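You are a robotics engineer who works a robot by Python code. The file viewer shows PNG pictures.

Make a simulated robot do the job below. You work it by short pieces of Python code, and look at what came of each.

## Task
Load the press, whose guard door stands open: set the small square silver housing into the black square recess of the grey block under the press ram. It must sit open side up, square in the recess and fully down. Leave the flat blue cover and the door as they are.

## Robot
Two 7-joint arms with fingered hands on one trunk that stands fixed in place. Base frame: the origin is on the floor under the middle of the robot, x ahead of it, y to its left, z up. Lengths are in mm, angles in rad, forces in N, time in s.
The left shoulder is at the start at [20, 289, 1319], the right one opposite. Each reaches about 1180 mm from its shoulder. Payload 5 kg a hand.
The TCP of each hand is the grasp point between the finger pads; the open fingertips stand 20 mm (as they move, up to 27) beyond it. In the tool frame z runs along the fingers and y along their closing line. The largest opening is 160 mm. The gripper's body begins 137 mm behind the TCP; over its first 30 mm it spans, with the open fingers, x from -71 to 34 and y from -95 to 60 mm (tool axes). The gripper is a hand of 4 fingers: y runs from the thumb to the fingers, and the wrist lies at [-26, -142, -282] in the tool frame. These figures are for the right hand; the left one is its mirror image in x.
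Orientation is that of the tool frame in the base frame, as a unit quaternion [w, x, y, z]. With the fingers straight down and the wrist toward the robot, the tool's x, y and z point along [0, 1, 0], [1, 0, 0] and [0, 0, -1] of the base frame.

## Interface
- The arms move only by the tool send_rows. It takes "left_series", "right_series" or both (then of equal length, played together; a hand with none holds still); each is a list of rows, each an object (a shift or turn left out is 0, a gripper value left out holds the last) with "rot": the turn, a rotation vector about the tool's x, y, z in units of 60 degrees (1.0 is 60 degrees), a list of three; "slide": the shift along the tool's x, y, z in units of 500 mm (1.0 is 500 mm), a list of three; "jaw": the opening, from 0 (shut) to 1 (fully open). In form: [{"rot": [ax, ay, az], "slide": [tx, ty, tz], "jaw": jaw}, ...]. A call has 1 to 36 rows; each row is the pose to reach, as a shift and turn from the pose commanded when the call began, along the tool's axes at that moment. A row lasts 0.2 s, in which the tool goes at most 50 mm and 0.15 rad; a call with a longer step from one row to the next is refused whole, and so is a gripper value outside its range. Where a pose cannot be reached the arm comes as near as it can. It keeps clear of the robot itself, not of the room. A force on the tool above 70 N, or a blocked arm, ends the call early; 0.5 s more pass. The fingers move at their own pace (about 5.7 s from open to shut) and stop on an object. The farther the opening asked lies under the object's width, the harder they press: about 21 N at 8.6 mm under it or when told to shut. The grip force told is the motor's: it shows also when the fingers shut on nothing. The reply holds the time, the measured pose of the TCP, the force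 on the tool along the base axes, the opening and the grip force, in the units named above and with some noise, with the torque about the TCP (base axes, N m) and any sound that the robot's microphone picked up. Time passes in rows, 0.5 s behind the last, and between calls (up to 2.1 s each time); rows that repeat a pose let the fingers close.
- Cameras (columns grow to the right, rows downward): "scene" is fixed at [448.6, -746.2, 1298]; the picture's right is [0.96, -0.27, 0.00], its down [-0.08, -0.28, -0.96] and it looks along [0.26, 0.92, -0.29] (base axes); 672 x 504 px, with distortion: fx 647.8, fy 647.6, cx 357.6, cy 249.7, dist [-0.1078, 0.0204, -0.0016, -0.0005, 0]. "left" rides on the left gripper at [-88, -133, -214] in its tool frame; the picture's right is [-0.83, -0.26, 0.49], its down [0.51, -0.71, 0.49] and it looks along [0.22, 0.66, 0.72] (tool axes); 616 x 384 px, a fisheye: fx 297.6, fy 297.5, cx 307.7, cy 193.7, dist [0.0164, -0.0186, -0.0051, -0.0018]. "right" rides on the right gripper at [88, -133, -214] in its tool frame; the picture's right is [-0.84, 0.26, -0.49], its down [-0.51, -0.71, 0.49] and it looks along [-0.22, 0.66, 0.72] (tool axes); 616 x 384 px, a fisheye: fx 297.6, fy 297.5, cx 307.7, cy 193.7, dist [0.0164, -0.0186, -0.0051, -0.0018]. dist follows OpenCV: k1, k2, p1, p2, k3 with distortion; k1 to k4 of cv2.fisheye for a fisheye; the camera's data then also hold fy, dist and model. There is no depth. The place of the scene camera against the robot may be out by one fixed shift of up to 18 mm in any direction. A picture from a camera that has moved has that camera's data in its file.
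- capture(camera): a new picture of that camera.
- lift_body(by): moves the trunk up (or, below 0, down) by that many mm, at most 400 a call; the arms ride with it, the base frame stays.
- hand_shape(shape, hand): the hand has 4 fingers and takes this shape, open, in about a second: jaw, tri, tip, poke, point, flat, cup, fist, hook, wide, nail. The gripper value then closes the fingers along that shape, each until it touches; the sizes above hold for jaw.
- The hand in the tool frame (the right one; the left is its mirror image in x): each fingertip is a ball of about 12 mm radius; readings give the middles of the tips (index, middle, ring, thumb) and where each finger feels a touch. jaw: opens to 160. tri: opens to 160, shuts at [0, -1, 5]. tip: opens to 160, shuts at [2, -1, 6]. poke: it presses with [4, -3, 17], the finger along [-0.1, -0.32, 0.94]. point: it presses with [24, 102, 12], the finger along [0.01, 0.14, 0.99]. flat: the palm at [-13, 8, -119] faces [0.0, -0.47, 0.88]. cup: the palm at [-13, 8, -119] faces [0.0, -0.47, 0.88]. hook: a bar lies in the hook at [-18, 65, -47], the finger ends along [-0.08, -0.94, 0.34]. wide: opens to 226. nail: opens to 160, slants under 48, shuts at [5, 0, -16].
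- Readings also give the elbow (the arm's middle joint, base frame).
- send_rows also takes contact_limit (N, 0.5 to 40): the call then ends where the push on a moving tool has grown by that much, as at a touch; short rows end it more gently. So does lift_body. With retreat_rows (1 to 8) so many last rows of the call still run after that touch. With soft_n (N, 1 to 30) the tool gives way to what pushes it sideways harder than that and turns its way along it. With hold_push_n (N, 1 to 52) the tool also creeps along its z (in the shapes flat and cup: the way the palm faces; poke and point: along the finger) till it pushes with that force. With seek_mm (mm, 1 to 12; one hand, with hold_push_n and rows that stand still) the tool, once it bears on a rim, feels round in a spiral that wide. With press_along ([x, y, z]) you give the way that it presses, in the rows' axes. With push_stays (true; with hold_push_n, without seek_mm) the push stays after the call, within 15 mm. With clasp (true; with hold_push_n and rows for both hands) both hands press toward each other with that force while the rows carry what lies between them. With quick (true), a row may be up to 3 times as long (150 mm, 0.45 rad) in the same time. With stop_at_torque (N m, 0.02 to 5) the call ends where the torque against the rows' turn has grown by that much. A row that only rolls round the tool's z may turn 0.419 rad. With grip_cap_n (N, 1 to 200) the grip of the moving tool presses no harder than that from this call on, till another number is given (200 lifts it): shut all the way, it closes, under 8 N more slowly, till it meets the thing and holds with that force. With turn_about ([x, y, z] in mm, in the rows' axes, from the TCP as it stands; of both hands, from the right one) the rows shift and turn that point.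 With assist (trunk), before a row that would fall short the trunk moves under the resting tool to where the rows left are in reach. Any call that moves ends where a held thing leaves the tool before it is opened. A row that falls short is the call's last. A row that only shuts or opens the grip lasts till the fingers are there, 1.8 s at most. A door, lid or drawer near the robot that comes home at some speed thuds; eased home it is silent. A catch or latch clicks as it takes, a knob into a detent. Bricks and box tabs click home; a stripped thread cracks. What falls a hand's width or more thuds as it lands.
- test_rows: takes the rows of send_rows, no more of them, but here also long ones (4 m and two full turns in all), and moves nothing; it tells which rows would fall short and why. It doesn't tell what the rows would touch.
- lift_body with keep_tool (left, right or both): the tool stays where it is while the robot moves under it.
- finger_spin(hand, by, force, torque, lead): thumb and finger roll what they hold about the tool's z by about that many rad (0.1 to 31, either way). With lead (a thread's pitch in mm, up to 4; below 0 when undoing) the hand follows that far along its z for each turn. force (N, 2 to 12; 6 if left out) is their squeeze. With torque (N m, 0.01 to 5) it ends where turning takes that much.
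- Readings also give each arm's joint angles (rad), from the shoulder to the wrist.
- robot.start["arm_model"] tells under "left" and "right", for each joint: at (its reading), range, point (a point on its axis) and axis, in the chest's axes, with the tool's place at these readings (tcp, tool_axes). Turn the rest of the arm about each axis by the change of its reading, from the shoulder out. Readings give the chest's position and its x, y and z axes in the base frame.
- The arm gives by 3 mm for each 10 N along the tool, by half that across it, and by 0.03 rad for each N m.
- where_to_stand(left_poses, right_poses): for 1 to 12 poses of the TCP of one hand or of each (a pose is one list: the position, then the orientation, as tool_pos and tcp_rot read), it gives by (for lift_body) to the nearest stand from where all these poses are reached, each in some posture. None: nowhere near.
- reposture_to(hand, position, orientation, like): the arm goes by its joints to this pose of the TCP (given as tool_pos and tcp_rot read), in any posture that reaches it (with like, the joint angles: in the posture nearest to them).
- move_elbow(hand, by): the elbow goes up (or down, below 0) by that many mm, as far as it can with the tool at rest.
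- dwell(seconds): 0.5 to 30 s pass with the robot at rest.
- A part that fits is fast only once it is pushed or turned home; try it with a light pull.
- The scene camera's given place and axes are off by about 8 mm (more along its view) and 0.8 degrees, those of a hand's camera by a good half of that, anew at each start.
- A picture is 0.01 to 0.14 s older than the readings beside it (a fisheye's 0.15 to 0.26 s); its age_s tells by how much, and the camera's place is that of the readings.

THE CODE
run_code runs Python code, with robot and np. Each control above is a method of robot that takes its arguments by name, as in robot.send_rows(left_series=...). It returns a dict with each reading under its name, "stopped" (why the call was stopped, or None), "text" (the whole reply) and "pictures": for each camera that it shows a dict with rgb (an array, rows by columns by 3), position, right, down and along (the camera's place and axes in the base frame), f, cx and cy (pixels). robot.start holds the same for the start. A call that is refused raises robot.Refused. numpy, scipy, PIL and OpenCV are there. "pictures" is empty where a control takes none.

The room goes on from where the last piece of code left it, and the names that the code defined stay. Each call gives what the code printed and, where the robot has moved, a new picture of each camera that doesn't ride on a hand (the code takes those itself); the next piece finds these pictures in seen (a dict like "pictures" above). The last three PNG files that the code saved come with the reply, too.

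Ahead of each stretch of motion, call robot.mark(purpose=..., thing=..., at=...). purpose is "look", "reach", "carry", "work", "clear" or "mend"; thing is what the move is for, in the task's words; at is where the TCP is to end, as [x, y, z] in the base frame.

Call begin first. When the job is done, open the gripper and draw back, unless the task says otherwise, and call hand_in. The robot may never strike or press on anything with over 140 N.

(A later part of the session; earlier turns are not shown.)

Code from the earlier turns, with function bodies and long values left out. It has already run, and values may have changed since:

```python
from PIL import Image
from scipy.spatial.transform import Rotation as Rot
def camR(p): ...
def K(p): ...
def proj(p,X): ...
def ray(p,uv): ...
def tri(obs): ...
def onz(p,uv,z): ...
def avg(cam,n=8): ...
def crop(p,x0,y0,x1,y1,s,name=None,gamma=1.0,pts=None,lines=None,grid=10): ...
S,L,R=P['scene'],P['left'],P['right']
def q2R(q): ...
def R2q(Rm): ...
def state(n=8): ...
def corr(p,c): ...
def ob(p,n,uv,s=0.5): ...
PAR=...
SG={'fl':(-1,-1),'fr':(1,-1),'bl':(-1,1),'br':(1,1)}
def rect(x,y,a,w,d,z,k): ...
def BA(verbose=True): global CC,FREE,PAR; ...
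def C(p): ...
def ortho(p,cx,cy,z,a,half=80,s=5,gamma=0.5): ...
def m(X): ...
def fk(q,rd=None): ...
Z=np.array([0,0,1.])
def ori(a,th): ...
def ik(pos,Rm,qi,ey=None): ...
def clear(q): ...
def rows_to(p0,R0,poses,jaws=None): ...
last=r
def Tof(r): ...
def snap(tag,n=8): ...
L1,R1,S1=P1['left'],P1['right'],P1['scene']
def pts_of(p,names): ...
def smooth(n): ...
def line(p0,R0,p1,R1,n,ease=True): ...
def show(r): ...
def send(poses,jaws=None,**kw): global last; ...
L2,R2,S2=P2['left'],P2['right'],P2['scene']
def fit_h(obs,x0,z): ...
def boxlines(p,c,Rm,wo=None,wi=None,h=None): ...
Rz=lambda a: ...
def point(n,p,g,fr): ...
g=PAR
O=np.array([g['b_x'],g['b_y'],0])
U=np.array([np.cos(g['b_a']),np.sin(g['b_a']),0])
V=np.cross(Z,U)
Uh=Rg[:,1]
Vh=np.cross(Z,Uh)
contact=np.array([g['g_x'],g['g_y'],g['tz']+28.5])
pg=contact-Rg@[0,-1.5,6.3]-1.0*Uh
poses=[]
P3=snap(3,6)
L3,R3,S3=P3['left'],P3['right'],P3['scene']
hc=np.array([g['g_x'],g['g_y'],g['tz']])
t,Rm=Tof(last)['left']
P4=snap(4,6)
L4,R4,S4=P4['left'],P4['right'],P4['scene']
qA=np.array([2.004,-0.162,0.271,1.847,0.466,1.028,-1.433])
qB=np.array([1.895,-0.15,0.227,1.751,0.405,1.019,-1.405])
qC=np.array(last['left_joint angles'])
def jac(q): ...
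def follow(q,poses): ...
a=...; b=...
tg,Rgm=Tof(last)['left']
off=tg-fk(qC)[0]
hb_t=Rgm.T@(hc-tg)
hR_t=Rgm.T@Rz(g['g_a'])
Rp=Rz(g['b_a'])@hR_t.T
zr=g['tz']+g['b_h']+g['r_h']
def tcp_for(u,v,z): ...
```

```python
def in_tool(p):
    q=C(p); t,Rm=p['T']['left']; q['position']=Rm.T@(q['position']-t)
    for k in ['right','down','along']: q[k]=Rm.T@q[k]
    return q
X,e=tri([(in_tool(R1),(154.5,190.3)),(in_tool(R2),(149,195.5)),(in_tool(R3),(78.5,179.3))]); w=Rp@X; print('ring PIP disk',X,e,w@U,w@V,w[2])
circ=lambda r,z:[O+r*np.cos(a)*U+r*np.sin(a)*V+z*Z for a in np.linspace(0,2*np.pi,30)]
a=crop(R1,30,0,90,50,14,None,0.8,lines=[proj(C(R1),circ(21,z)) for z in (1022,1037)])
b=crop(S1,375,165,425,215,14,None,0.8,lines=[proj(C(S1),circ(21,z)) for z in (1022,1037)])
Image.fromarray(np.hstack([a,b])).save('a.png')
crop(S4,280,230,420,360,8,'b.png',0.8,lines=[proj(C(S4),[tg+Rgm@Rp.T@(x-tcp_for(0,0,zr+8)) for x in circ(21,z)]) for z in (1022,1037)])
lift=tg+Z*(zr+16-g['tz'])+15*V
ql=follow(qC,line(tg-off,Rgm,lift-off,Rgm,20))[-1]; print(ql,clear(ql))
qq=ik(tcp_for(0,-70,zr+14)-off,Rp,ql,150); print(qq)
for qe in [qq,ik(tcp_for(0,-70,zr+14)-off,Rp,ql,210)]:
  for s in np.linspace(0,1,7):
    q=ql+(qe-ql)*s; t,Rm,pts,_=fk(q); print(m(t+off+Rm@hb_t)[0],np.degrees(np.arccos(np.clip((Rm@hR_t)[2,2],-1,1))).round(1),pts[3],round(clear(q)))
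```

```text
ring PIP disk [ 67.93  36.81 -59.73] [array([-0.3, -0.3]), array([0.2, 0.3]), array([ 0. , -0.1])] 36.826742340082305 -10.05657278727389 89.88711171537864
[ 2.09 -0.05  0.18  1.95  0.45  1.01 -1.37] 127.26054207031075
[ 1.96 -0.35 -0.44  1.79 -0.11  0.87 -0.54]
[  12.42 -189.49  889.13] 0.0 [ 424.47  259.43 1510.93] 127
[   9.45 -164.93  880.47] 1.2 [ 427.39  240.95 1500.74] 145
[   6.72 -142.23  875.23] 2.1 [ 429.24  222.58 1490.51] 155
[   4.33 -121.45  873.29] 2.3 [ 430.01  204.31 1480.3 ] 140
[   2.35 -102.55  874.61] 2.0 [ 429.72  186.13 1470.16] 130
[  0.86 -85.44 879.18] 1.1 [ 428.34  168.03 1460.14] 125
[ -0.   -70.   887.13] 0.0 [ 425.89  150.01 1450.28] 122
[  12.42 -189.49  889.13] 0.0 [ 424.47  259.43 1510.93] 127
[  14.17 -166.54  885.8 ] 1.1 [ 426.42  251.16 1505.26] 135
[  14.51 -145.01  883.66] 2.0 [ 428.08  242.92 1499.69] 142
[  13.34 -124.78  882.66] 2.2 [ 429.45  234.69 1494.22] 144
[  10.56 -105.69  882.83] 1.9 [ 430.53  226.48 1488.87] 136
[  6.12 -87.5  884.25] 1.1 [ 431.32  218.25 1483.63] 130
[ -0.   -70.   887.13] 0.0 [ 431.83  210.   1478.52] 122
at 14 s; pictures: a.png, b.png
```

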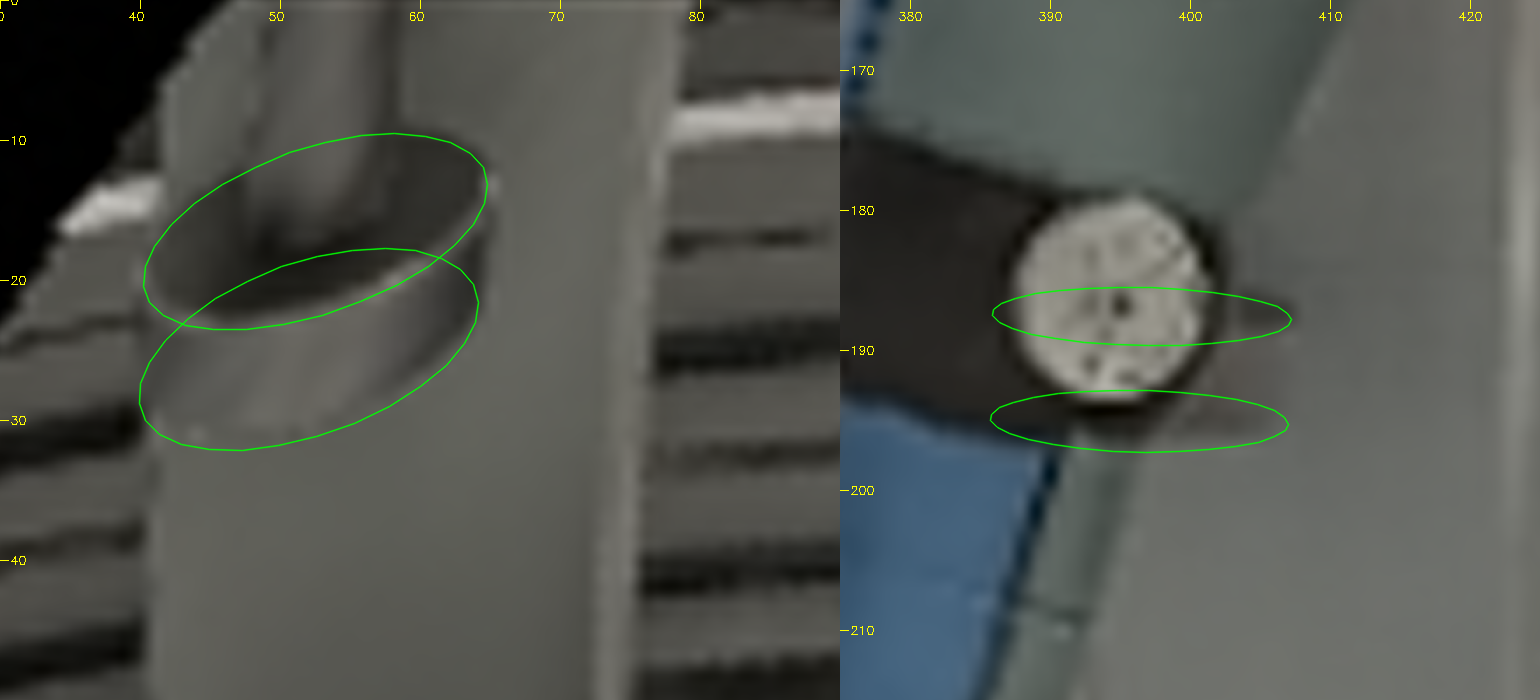

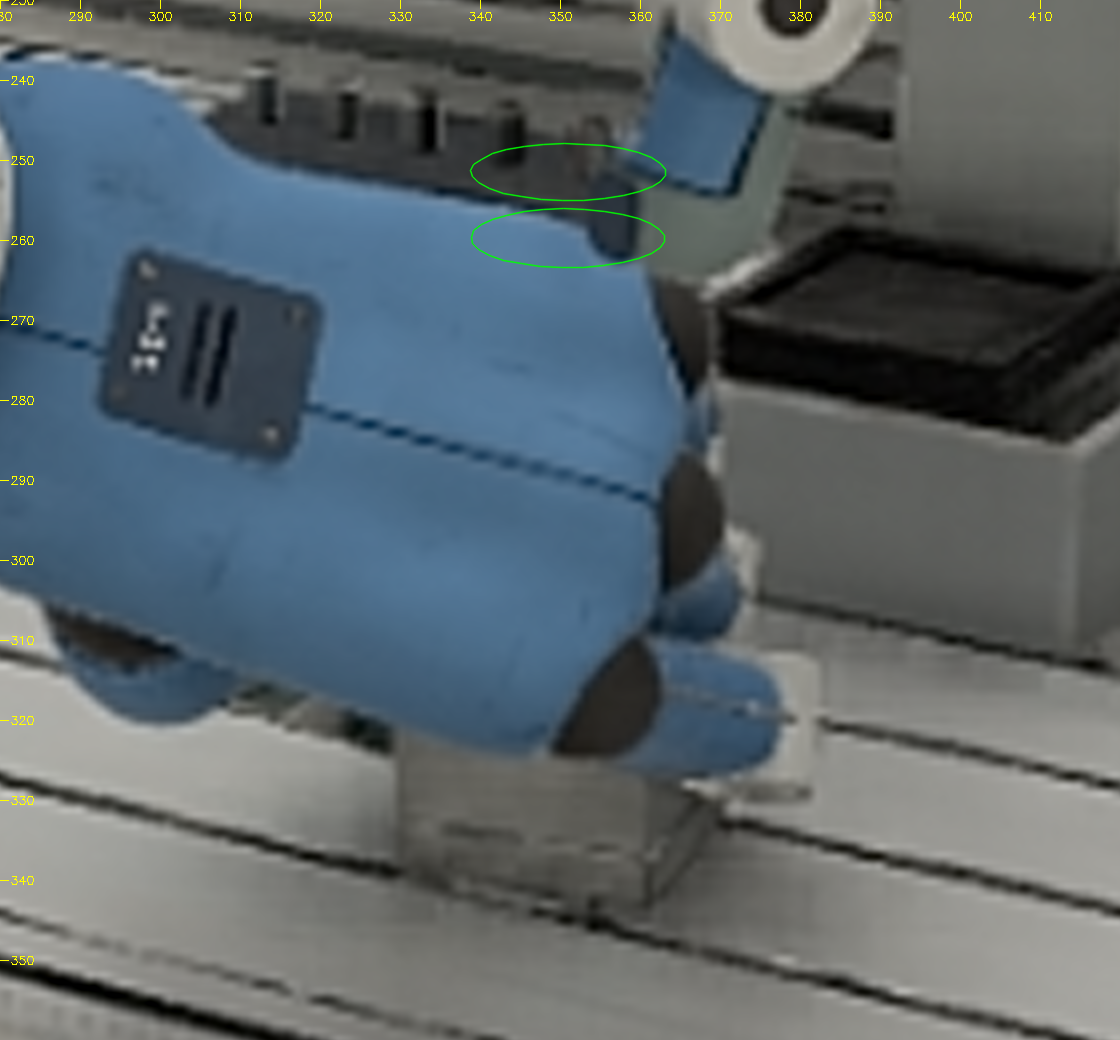

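```python
pplace=tcp_for(0,0,zr-13)
robot.mark(purpose='carry',thing='small square silver housing',at=[float(x) for x in pplace])
r=send(line(tg,Rgm,lift,Rgm,6))
if r['stopped'] is None and r['left_opening']>45:
    pf=tcp_for(0,-72,zr+15)
    qq=ik(pf-off,Rp,np.array(last['left_joint angles']),160)
    last=robot.reposture_to(hand='left',position=[float(x) for x in pf],orientation=[float(x) for x in R2q(Rp)],like=[float(x) for x in qq]); show(last)
P5=snap(5,8); L5,R5,S5=P5['left'],P5['right'],P5['scene']
t,Rm=Tof(last)['left']; print(m(t+Rm@hb_t))
def rimlines(p): return boxlines(p,O+Z*(g['tz']+g['b_h']),Rz(g['b_a']),g['r_w'],70,g['r_h'])
a=crop(L5,250,190,410,370,5.5,None,0.7); b=crop(L5,250,190,410,370,5.5,None,0.7,lines=boxlines(L5,t+Rm@hb_t,Rm@hR_t)+rimlines(L5))
Image.fromarray(np.hstack([a,b])).save('a.png')
crop(R5,0,0,180,180,5,'b.png',0.7,lines=boxlines(R5,t+Rm@hb_t,Rm@hR_t)+rimlines(R5))
```

```text
stopped None
t: 16.0
left_tool_pos: [757.6, 295.0, 923.0]
left_tcp_rot: [-0.213, 0.786, 0.412, 0.409]
left_contact_force: [-0.3, 0.9, -2.8]
left_moment: [-0.04, 0.03, -0.01]
left_opening: 51.2
left_grasp_force: 20.9
left_shape: tip
left_fingertips: [[-0.5, 38.0, 6.2], [14.8, -4.4, -92.5], [45.8, -7.1, -104.0], [0.4, -41.5, 4.9]]
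left_touch: [[0.1, 29.2, 7.4], -, -, [-0.2, -31.2, 4.4]]
left_joint angles: [2.094, -0.047, 0.178, 1.958, 0.438, 1.025, -1.367]
left_elbow: [425.6, 262.7, 1512.9]
left joints allow a turn about the tool's z of: [1.571, -2.269]
trunk travel left (down, up): [-321.0, 369.0]
chest position: [11.4, 1.5, 1318.3]
stopped None
t: 18.6
left_tool_pos: [832.2, 386.8, 920.0]
left_tcp_rot: [-0.178, 0.817, 0.342, 0.429]
left_contact_force: [0.2, -0.8, -1.7]
left_moment: [-0.01, 0.02, -0.03]
left_opening: 51.4
left_grasp_force: 21.2
left_shape: tip
left_fingertips: [[-0.5, 38.0, 6.2], [14.8, -4.4, -92.5], [45.8, -7.1, -104.0], [0.4, -41.5, 4.9]]
left_touch: [[1.1, 29.3, 6.9], -, -, [-0.1, -30.7, 5.2]]
left_joint angles: [2.016, -0.213, -0.291, 1.801, -0.079, 0.867, -0.757]
left_elbow: [432.0, 203.0, 1478.8]
trunk travel left (down, up): [-321.0, 369.0]
chest position: [11.9, 1.9, 1318.1]
[[ -0.1 -71.8 888.5]]
at 19 s; pictures: scene, a.png, b.png
```

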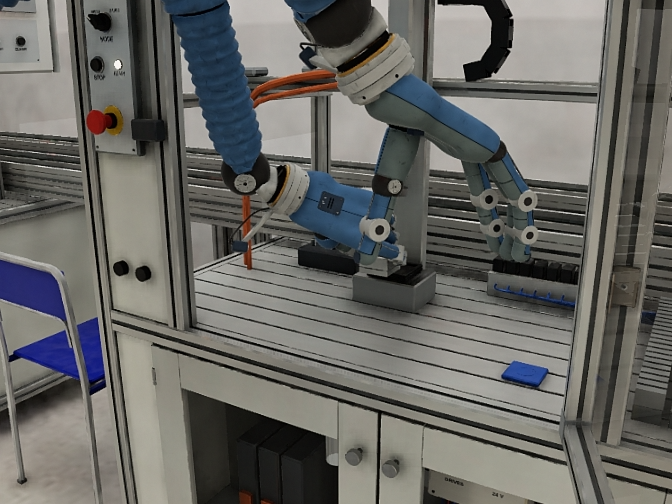

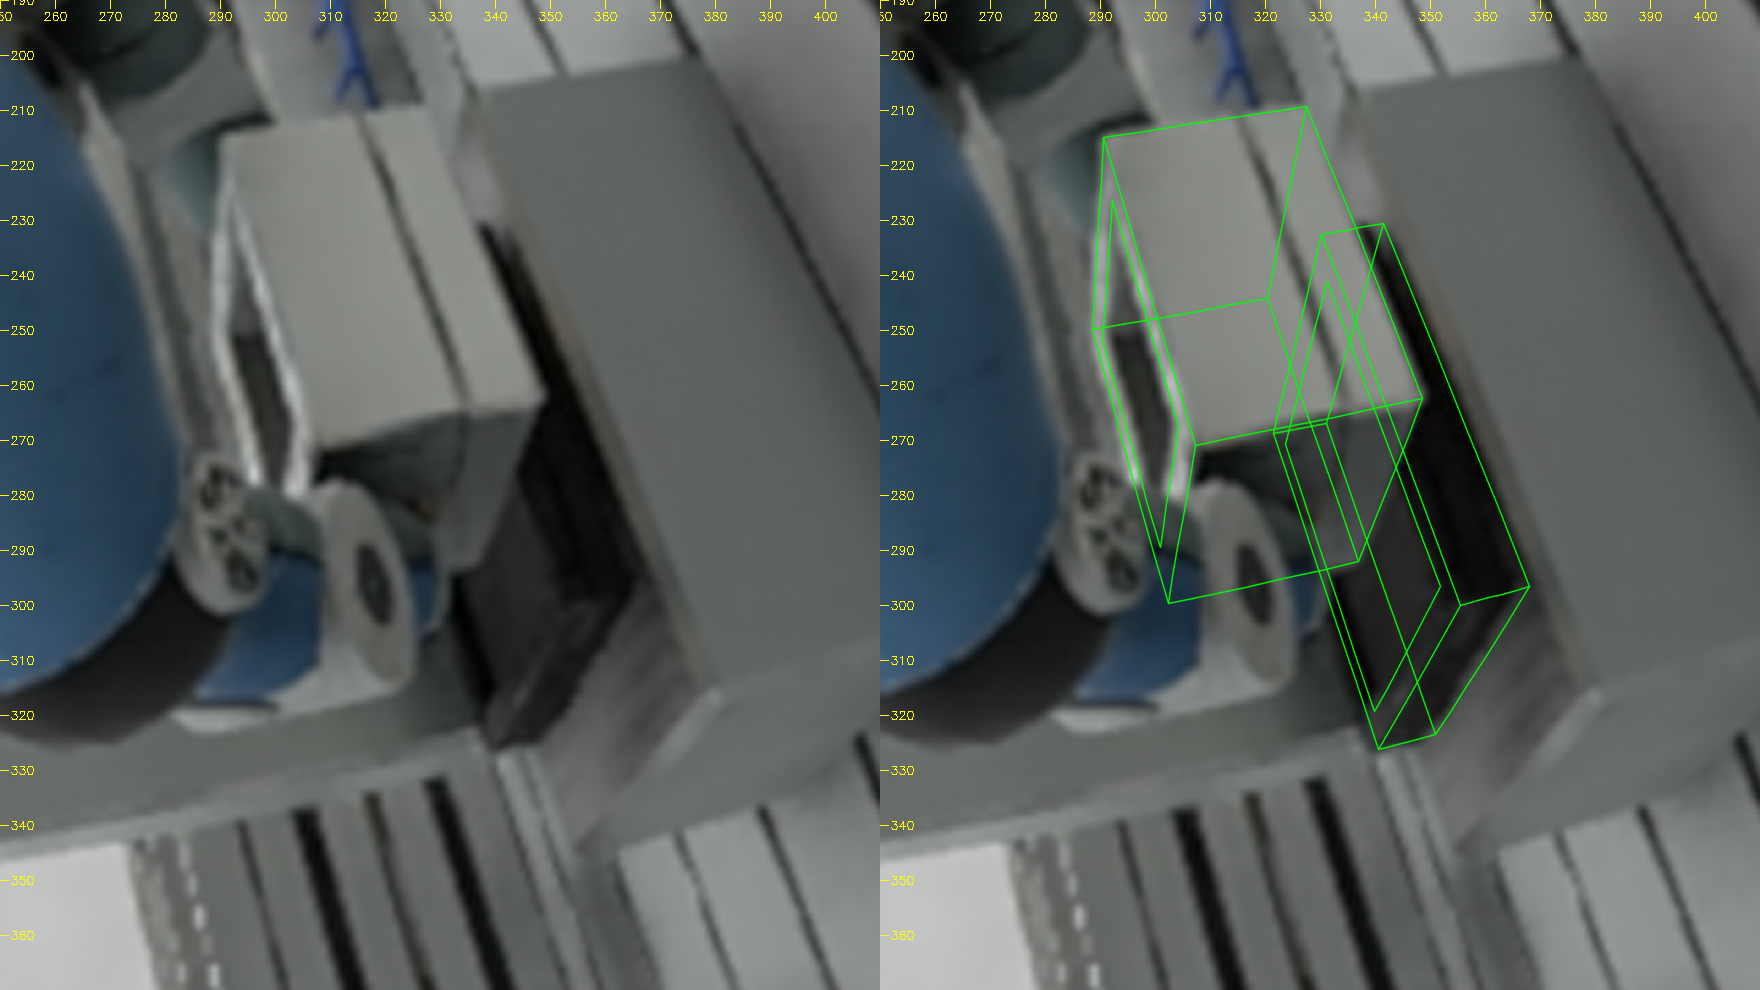

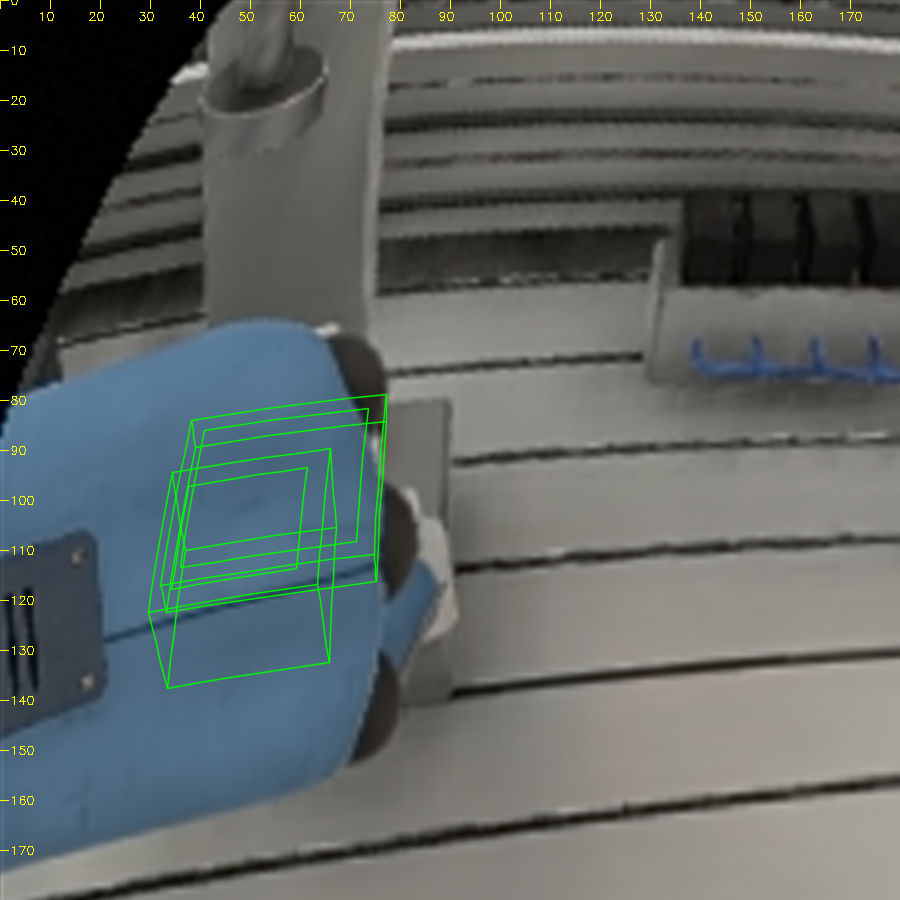

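```python
L5b=avg('left',24); L5b.update(cam='left',T=Tof(last),tag=5); L5=L5b
q=dict(L5); q['rgb']=np.clip(L5['rgb']*3.2,0,255)
crop(q,320,255,390,335,13,'a.png',0.7)
nm=[a+k+z for a,z in [('blk_',''),('blk_','0'),('rim_',''),('rim_','0')] for k in SG]
crop(L5,315,190,435,360,7,'b.png',0.7,pts=pts_of(L5,nm))
crop(S5,340,230,445,320,10,'c.png',0.7,lines=boxlines(S5,t+Rm@hb_t,Rm@hR_t))
print(dict(zip(nm,pts_of(L5,nm).round(1).tolist())))
```

```text
{'blk_fl': [380.7, 316.5], 'blk_fr': [335.7, 206.8], 'blk_bl': [355.8, 345.2], 'blk_br': [324.4, 254.9], 'blk_fl0': [428.0, 300.8], 'blk_fr0': [377.0, 200.3], 'blk_bl0': [394.1, 333.0], 'blk_br0': [358.8, 248.0], 'rim_fl': [355.5, 299.9], 'rim_fr': [330.2, 232.6], 'rim_bl': [340.6, 326.2], 'rim_br': [321.5, 268.8], 'rim_fl0': [368.1, 296.6], 'rim_fr0': [341.5, 230.5], 'rim_bl0': [350.9, 323.5], 'rim_br0': [331.0, 266.9]}
at 19 s; pictures: a.png, b.png, c.png
```

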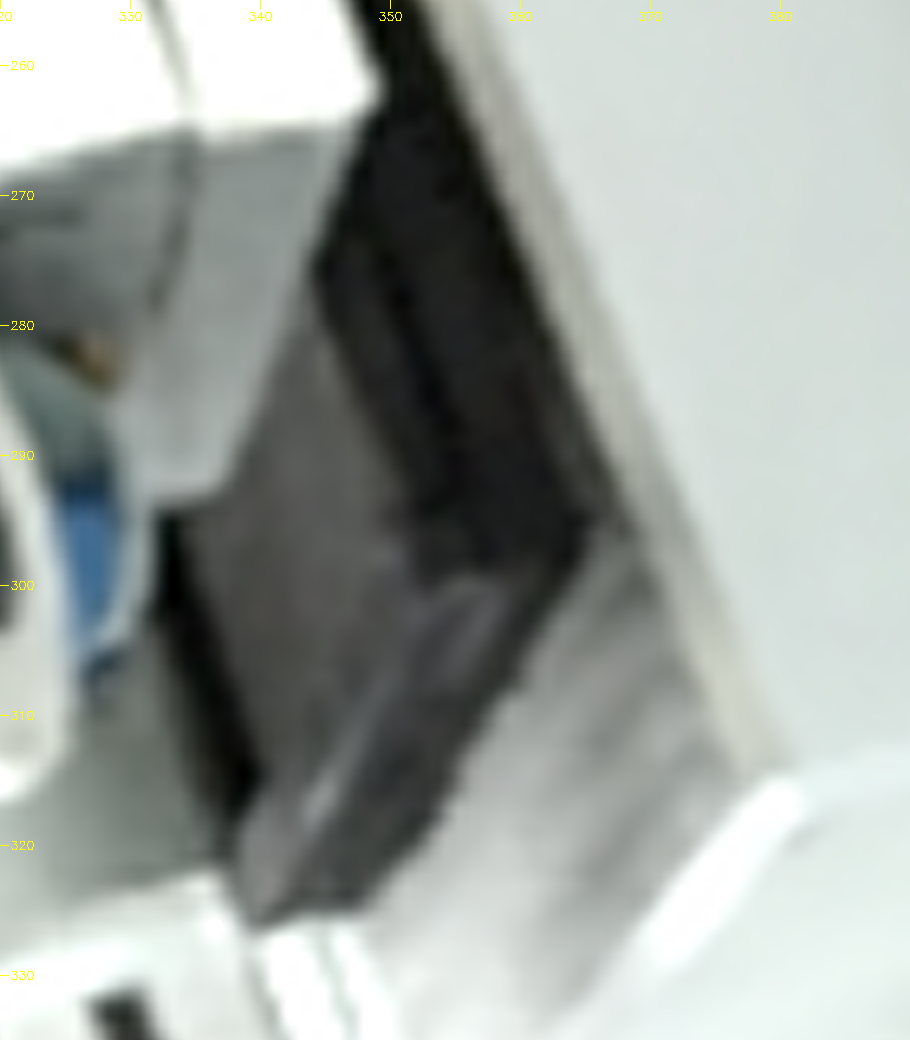

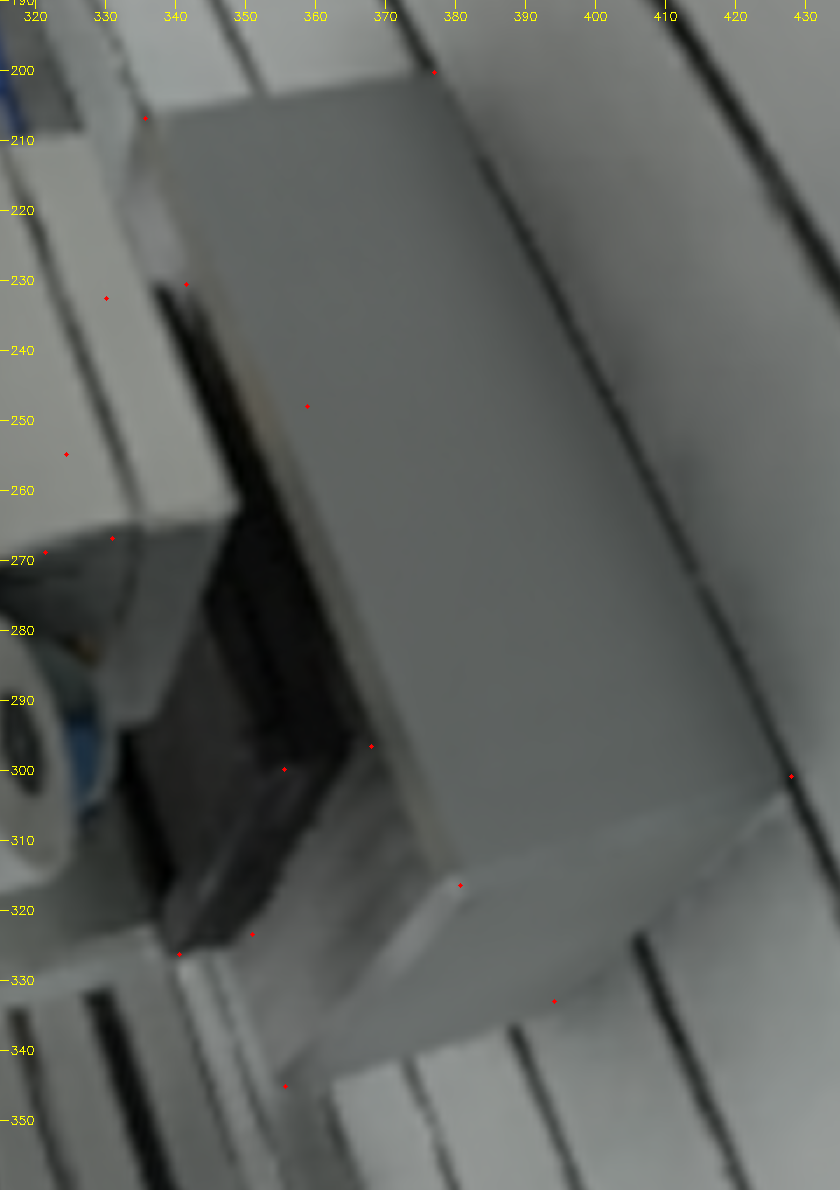

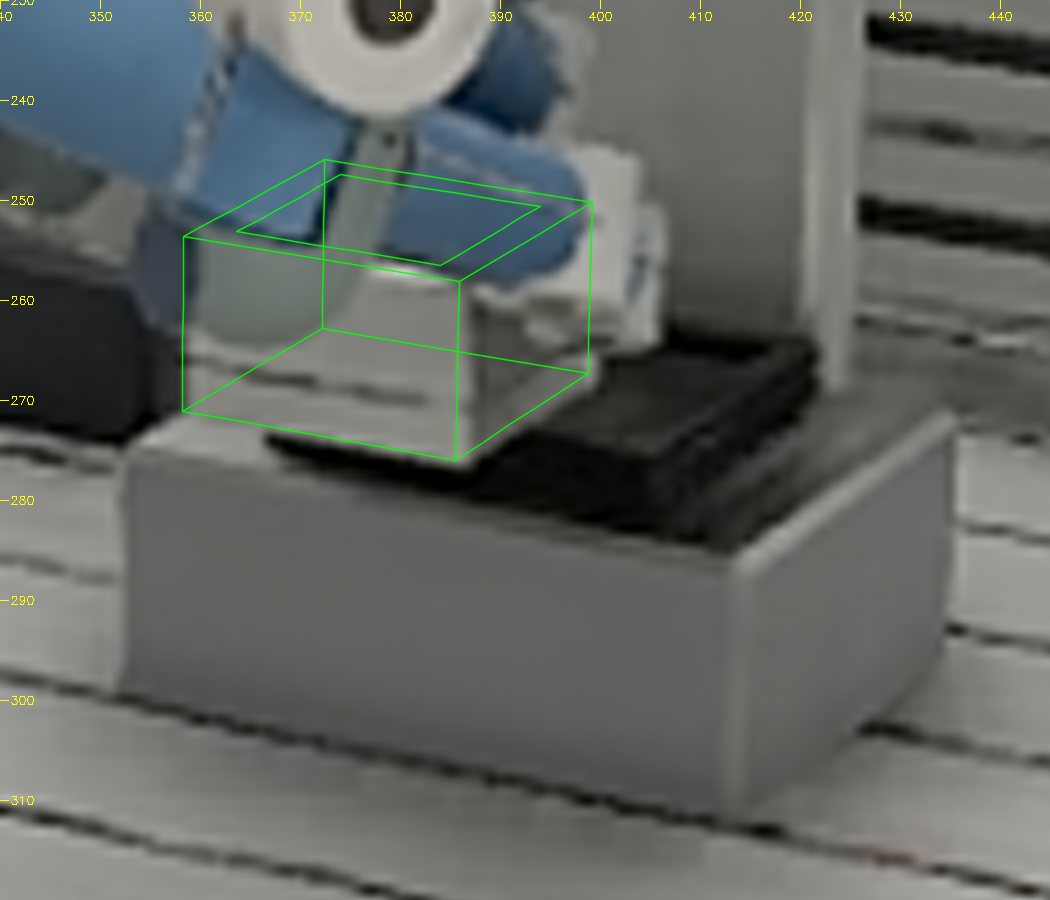

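```python
a=crop(S5,350,245,410,285,14,None,0.8,grid=5); b=crop(S4,320,315,380,355,14,None,0.8,grid=5,pts=pts_of(S4,['go_fl0','go_fr0','go_br0']))
Image.fromarray(np.vstack([a,b])).save('a.png')
crop(L5,280,200,360,300,11,'b.png',0.8,grid=5)
crop(L3,280,200,360,300,11,'c.png',0.8,grid=5)
```

```text
at 19 s; pictures: a.png, b.png, c.png
```

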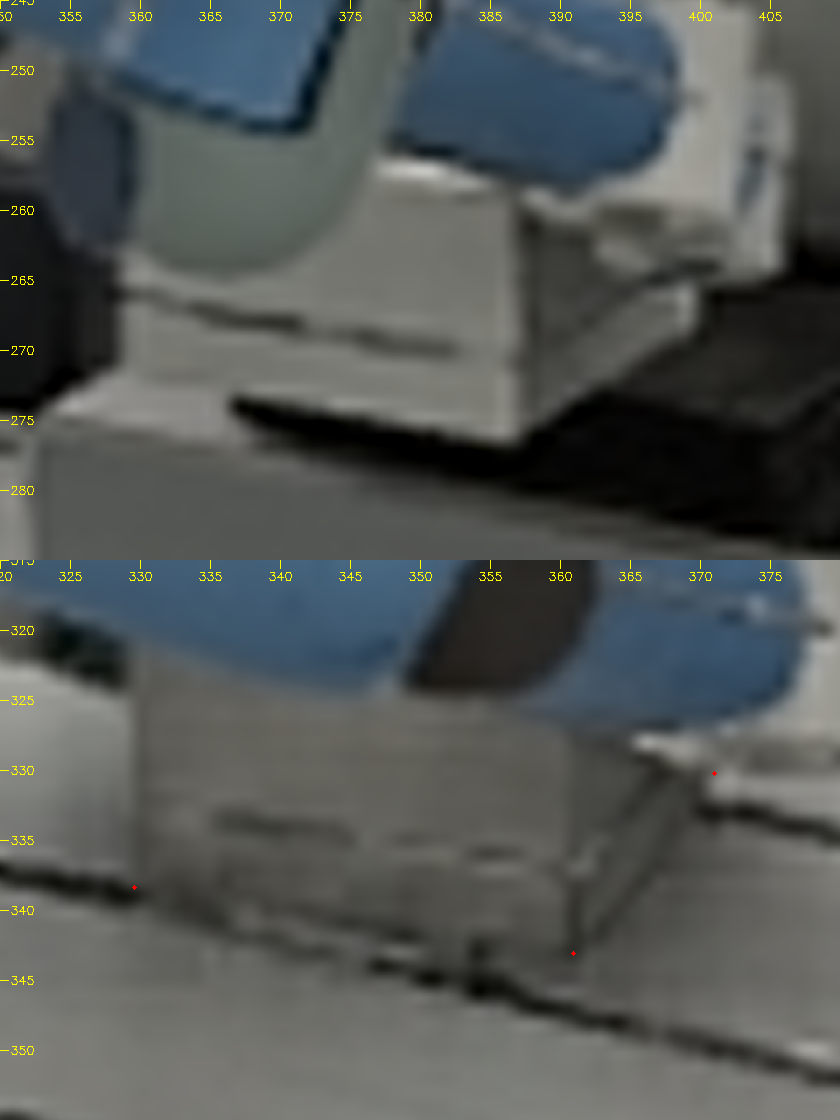

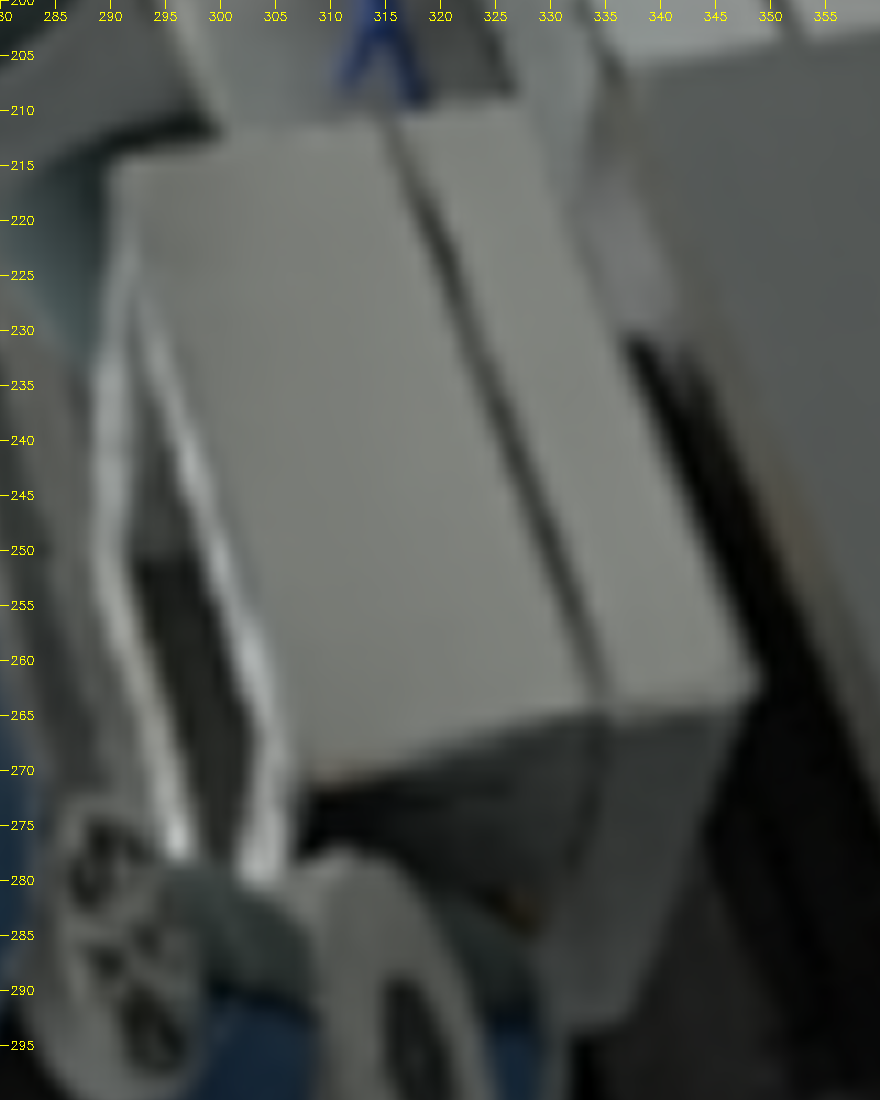

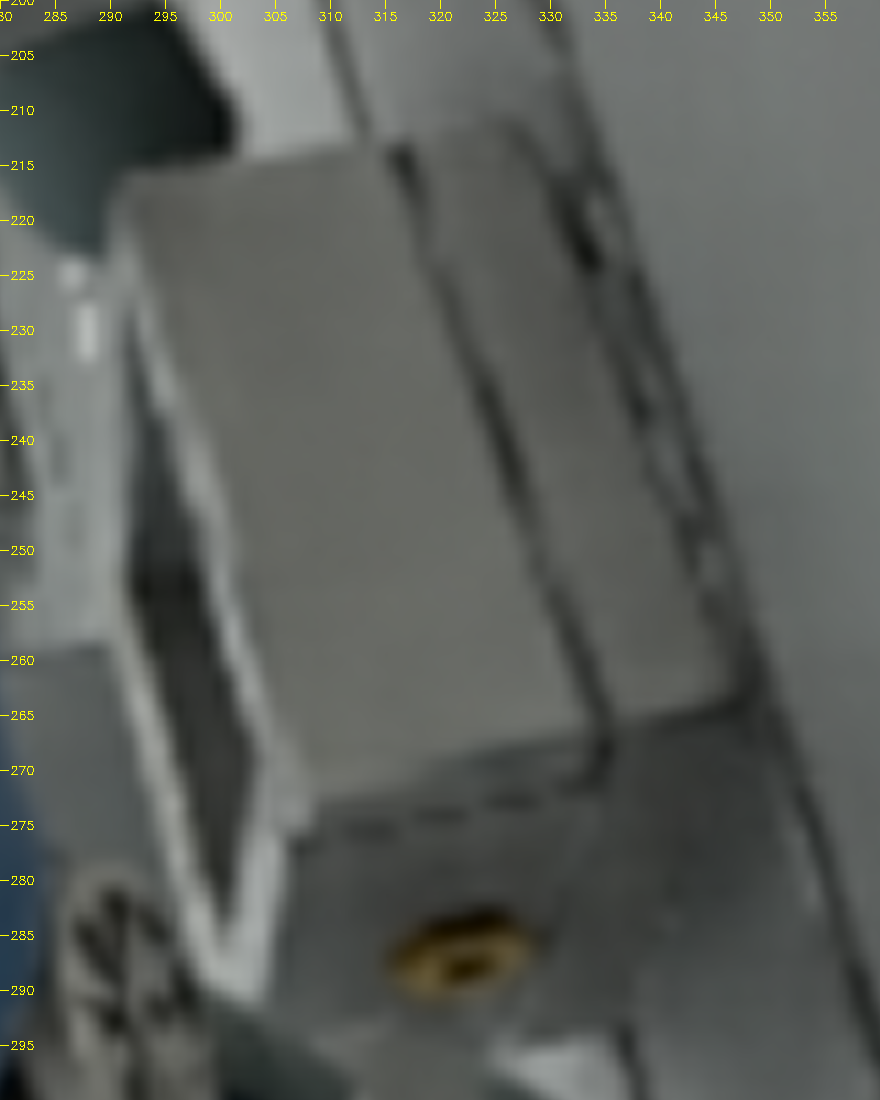

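```python
_point2=point
def held(g): return hb_t+hR_t@np.array([g['t_u'],g['t_v'],g['t_z']]), hR_t@Rot.from_rotvec([g['t_a'],g['t_b'],g['t_c']]).as_matrix()
def point(n,p,g,fr):
    if n[:3] in('ti_','to_'):
        w=g['h_wi'] if n[1]=='i' else g['h_wo']; b,Rh=held(g); t,Rm=p['T']['left']
        return t+Rm@(b+Rh@rect(0,0,0,w,w,0 if n.endswith('0') else g['h_h'],n[3:5]))
    if n[:3]=='rim' and n.endswith('0'): return rect(g['b_x'],g['b_y'],g['b_a'],g['r_w0'],g['r_w0'],g['tz']+g['b_h'],n[4:6])
    return _point2(n,p,g,fr)
PAR.update(t_u=0,t_v=0,t_z=0,t_a=0,t_b=0,t_c=0,r_w0=80)
for n,uv,s in [('to_fr',(290,214),.5),('to_fr0',(327.3,209),.5),('to_fl0',(349.7,262.7),.5),('to_bl0',(337,292.5),.5),('to_fl',(307,271),1),('ti_br',(291.5,251),.7),('ti_fl',(303.7,267.5),.8),('to_br',(288.3,249.7),1),
 ('blk_fl',(380.2,316),.8),('blk_fr',(335.3,206.3),.8),('blk_bl',(355,346),1),('blk_fl0',(427.5,302),.8),('blk_fr0',(376.5,200),.6),
 ('rim_bl',(339.3,326.3),.8),('rim_fl',(354.5,300),1),('rim_fl0',(366,295.3),.8),('rim_fr0',(340.5,232),1.2)]: ob(L5,n,uv,s)
for n,uv,s in [('to_fl0',(358.7,271.8),.5),('to_fr0',(386.7,276.8),.4),('to_br0',(399.8,268),.5),('to_fr',(386.7,258.6),.6),('blk_fr',(413.8,286.3),.5),('blk_fl',(352,275),.5),('blk_br',(435.6,271.6),.5),('blk_fr0',(413.5,311.5),.6)]: ob(S5,n,uv,s)
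for n,uv,s in [('go_fr',(290.3,215.8),.6),('go_fr0',(327.5,210.8),.7),('go_fl0',(349,264),.7),('go_fl',(307,272.5),.8),('gi_br',(291.2,252.5),.7),('gi_fl',(304,269),.8),('go_bl0',(337,293.5),.8)]: ob(L3,n,uv,s)
for n,uv,s in [('go_fl0',(329.5,338.3),.8),('go_fr0',(361,343.5),.6)]: ob(S4,n,uv,s)
BA(); g=PAR
O=np.array([g['b_x'],g['b_y'],0]); U=np.array([np.cos(g['b_a']),np.sin(g['b_a']),0]); V=np.cross(Z,U)
b,Rh=held(g); t,Rm=Tof(last)['left']
print('housing rel',m(t+Rm@b),np.degrees(Rot.from_matrix(Rz(g['b_a']).T@Rm@Rh).as_rotvec()),'block top',g['tz']+g['b_h'],'rim',g['tz']+g['b_h']+g['r_h'])
zr=g['tz']+g['b_h']+g['r_h']
Image.fromarray(np.hstack([ortho(p,g['b_x'],g['b_y'],zr,g['b_a'],60,5,0.45) for p in [R1,S,L5]])).save('a.png')
```

```text
cost 73.29375956301018 361
{'h_x': (np.float64(789.59), np.float64(0.892)), 'h_y': (np.float64(199.937), np.float64(0.345)), 'h_a': (np.float64(-0.736), np.float64(0.006)), 'h_wi': (np.float64(43.452), np.float64(0.295)), 'h_wo': (np.float64(59.093), np.float64(0.268)), 'h_h': (np.float64(35.294), np.float64(0.258)), 'tz': (np.float64(806.014), np.float64(0.571)), 'b_x': (np.float64(885.102), np.float64(1.116)), 'b_y': (np.float64(440.964), np.float64(0.58)), 'b_a': (np.float64(-0.787), np.float64(0.004)), 'b_w': (np.float64(137.368), np.float64(0.567)), 'b_d': (np.float64(105.827), np.float64(1.075)), 'b_h': (np.float64(54.312), np.float64(0.424)), 'r_w': (np.float64(84.132), np.float64(0.586)), 'r_h': (np.float64(13.766), np.float64(0.491)), 'c_x': (np.float64(972.555), np.float64(1.059)), 'c_y': (np.float64(62.354), np.float64(0.587)), 'c_a': (np.float64(-0.831), np.float64(0.01)), 'c_w': (np.float64(57.812), np.float64(0.555)), 'c_h': (np.float64(6.007), np.float64(0.595)), 'g_x': (np.float64(749.474), np.float64(0.985)), 'g_y':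 (np.float64(287.892), np.float64(0.414)), 'g_a': (np.float64(-0.608), np.float64(0.007)), 't_u': (np.float64(0.684), np.float64(0.893)), 't_v': (np.float64(1.232), np.float64(0.846)), 't_z': (np.float64(-0.463), np.float64(0.623)), 't_a': (np.float64(-0.0), np.float64(0.008)), 't_b': (np.float64(0.001), np.float64(0.007)), 't_c': (np.float64(-0.003), np.float64(0.008)), 'r_w0': (np.float64(82.815), np.float64(0.861))}
w_k1 [702.31 101.83 679.95]; w_k2 [748.1   54.87 681.16]; TD [-17.3  -85.46 -28.92]; TM [-27.83 -69.67 -80.97]; IP [-28.15  68.68 -56.33]; ID [-25.13  82.26 -17.64]; 
scene [ 7.91  9.23 10.72] [-0.05 -0.68  0.23]
left [ 2.28 -1.07 -8.56] [ 0.3  -0.13  0.23]
right [-4.02  2.87 -6.38] [ 0.26 -0.63 -0.07]
scene None hi_br [-1.11 -0.09]
right None cv_fl [1.15 0.51]
left 2 gi_br [-1.79  0.31]
left 5 to_fr [0.83 0.55]
left 5 to_fl0 [-1.01 -0.35]
scene 5 blk_fr0 [0.05 1.02]
housing rel [[  0.96 -70.08 888.05]] [ 0.19 -0.07  0.05] block top 860.3260618092495 rim 874.0920024235382
at 19 s; pictures: a.png
```

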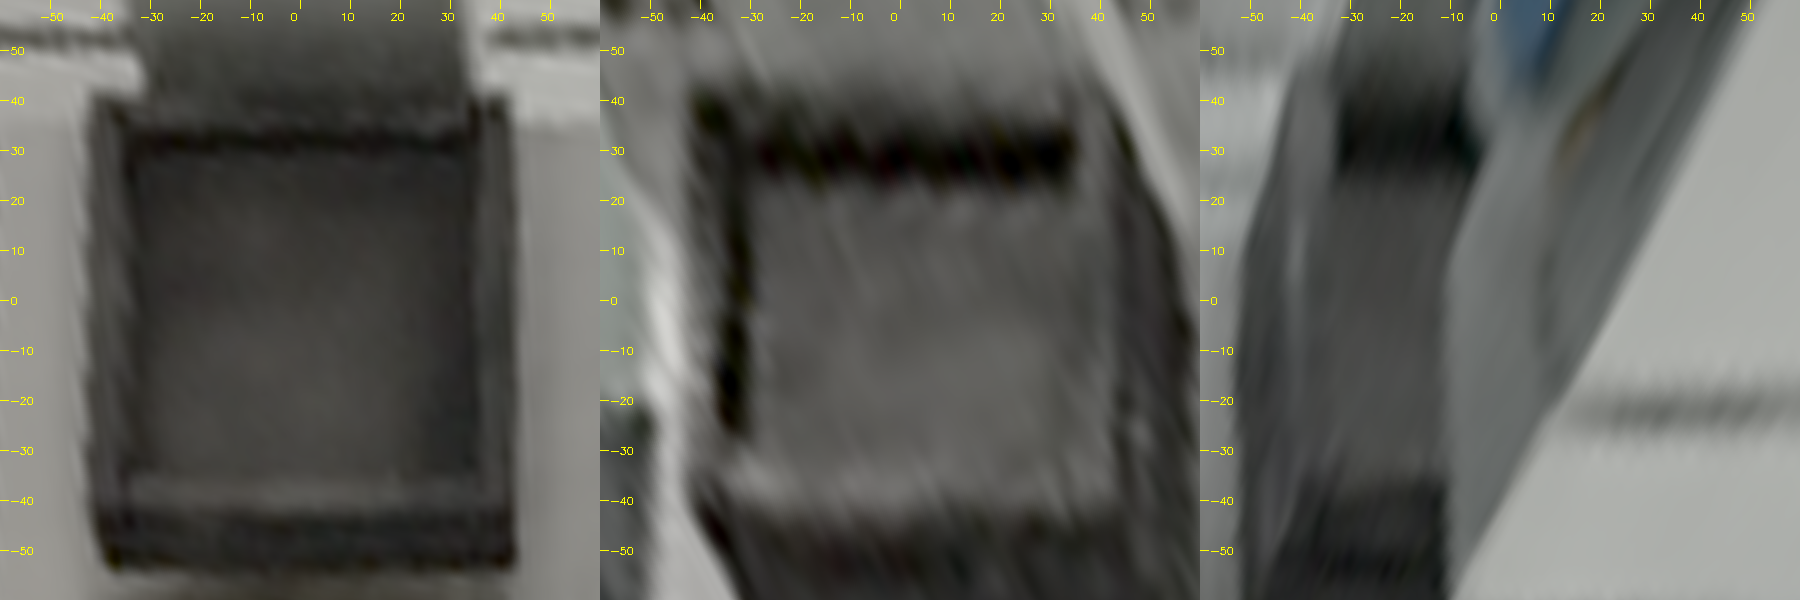

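```python
Rp=Rz(g['b_a'])@Rh.T
def tcp_for(u,v,z): return O+u*U+v*V+z*Z-Rp@b
qn=np.array(last['left_joint angles']); off=t-fk(qn)[0]
qe=follow(qn,line(t-off,Rm,tcp_for(0,0,zr-8)-off,Rp,20))[-1]; print(fk(qe)[2][3],clear(qe))
assert clear(qe)>100
robot.mark(purpose='carry',thing='small square silver housing',at=[float(x) for x in tcp_for(0,0,zr-5)])
r=send(line(t,Rm,tcp_for(0,0,zr+5),Rp,8))
P6=snap(6,8); L6,R6,S6=P6['left'],P6['right'],P6['scene']
t,Rm=Tof(last)['left']; print(m(t+Rm@b),np.degrees(Rot.from_matrix(Rz(g['b_a']).T@Rm@Rh).as_rotvec()))
a=crop(L6,260,170,400,350,5.5,None,0.6); bb=crop(L6,260,170,400,350,5.5,None,0.6,lines=boxlines(L6,t+Rm@b,Rm@Rh)+rimlines(L6))
Image.fromarray(np.hstack([a,bb])).save('a.png')
a=crop(S6,350,170,440,300,8,None,0.6); bb=crop(S6,350,170,440,300,8,None,0.6,lines=boxlines(S6,t+Rm@b,Rm@Rh)+rimlines(S6))
Image.fromarray(np.hstack([a,bb])).save('b.png')
```

```text
[ 449.25  254.67 1445.11] 115.54895099828677
stopped None
t: 20.5
left_tool_pos: [881.2, 438.0, 909.9]
left_tcp_rot: [-0.178, 0.82, 0.338, 0.427]
left_contact_force: [1.1, -0.6, -2.1]
left_moment: [-0.05, 0.02, -0.02]
left_opening: 51.5
left_grasp_force: 21.3
left_shape: tip
left_fingertips: [[-0.5, 38.0, 6.2], [14.3, -4.8, -92.7], [45.8, -7.1, -104.0], [0.4, -41.5, 4.9]]
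left_touch: [[-0.1, 28.9, 6.2], -, -, [-0.1, -31.0, 4.6]]
left_joint angles: [1.965, -0.063, -0.279, 1.621, -0.194, 0.77, -0.787]
left_elbow: [449.0, 271.5, 1461.9]
left joints allow a turn about the tool's z of: [3.316, -6.109]
trunk travel left (down, up): [-321.0, 369.0]
chest position: [12.2, 1.9, 1318.0]
[[ -0.88   0.62 877.92]] [-0.07  0.27 -0.4 ]
at 21 s; pictures: scene, a.png, b.png
```

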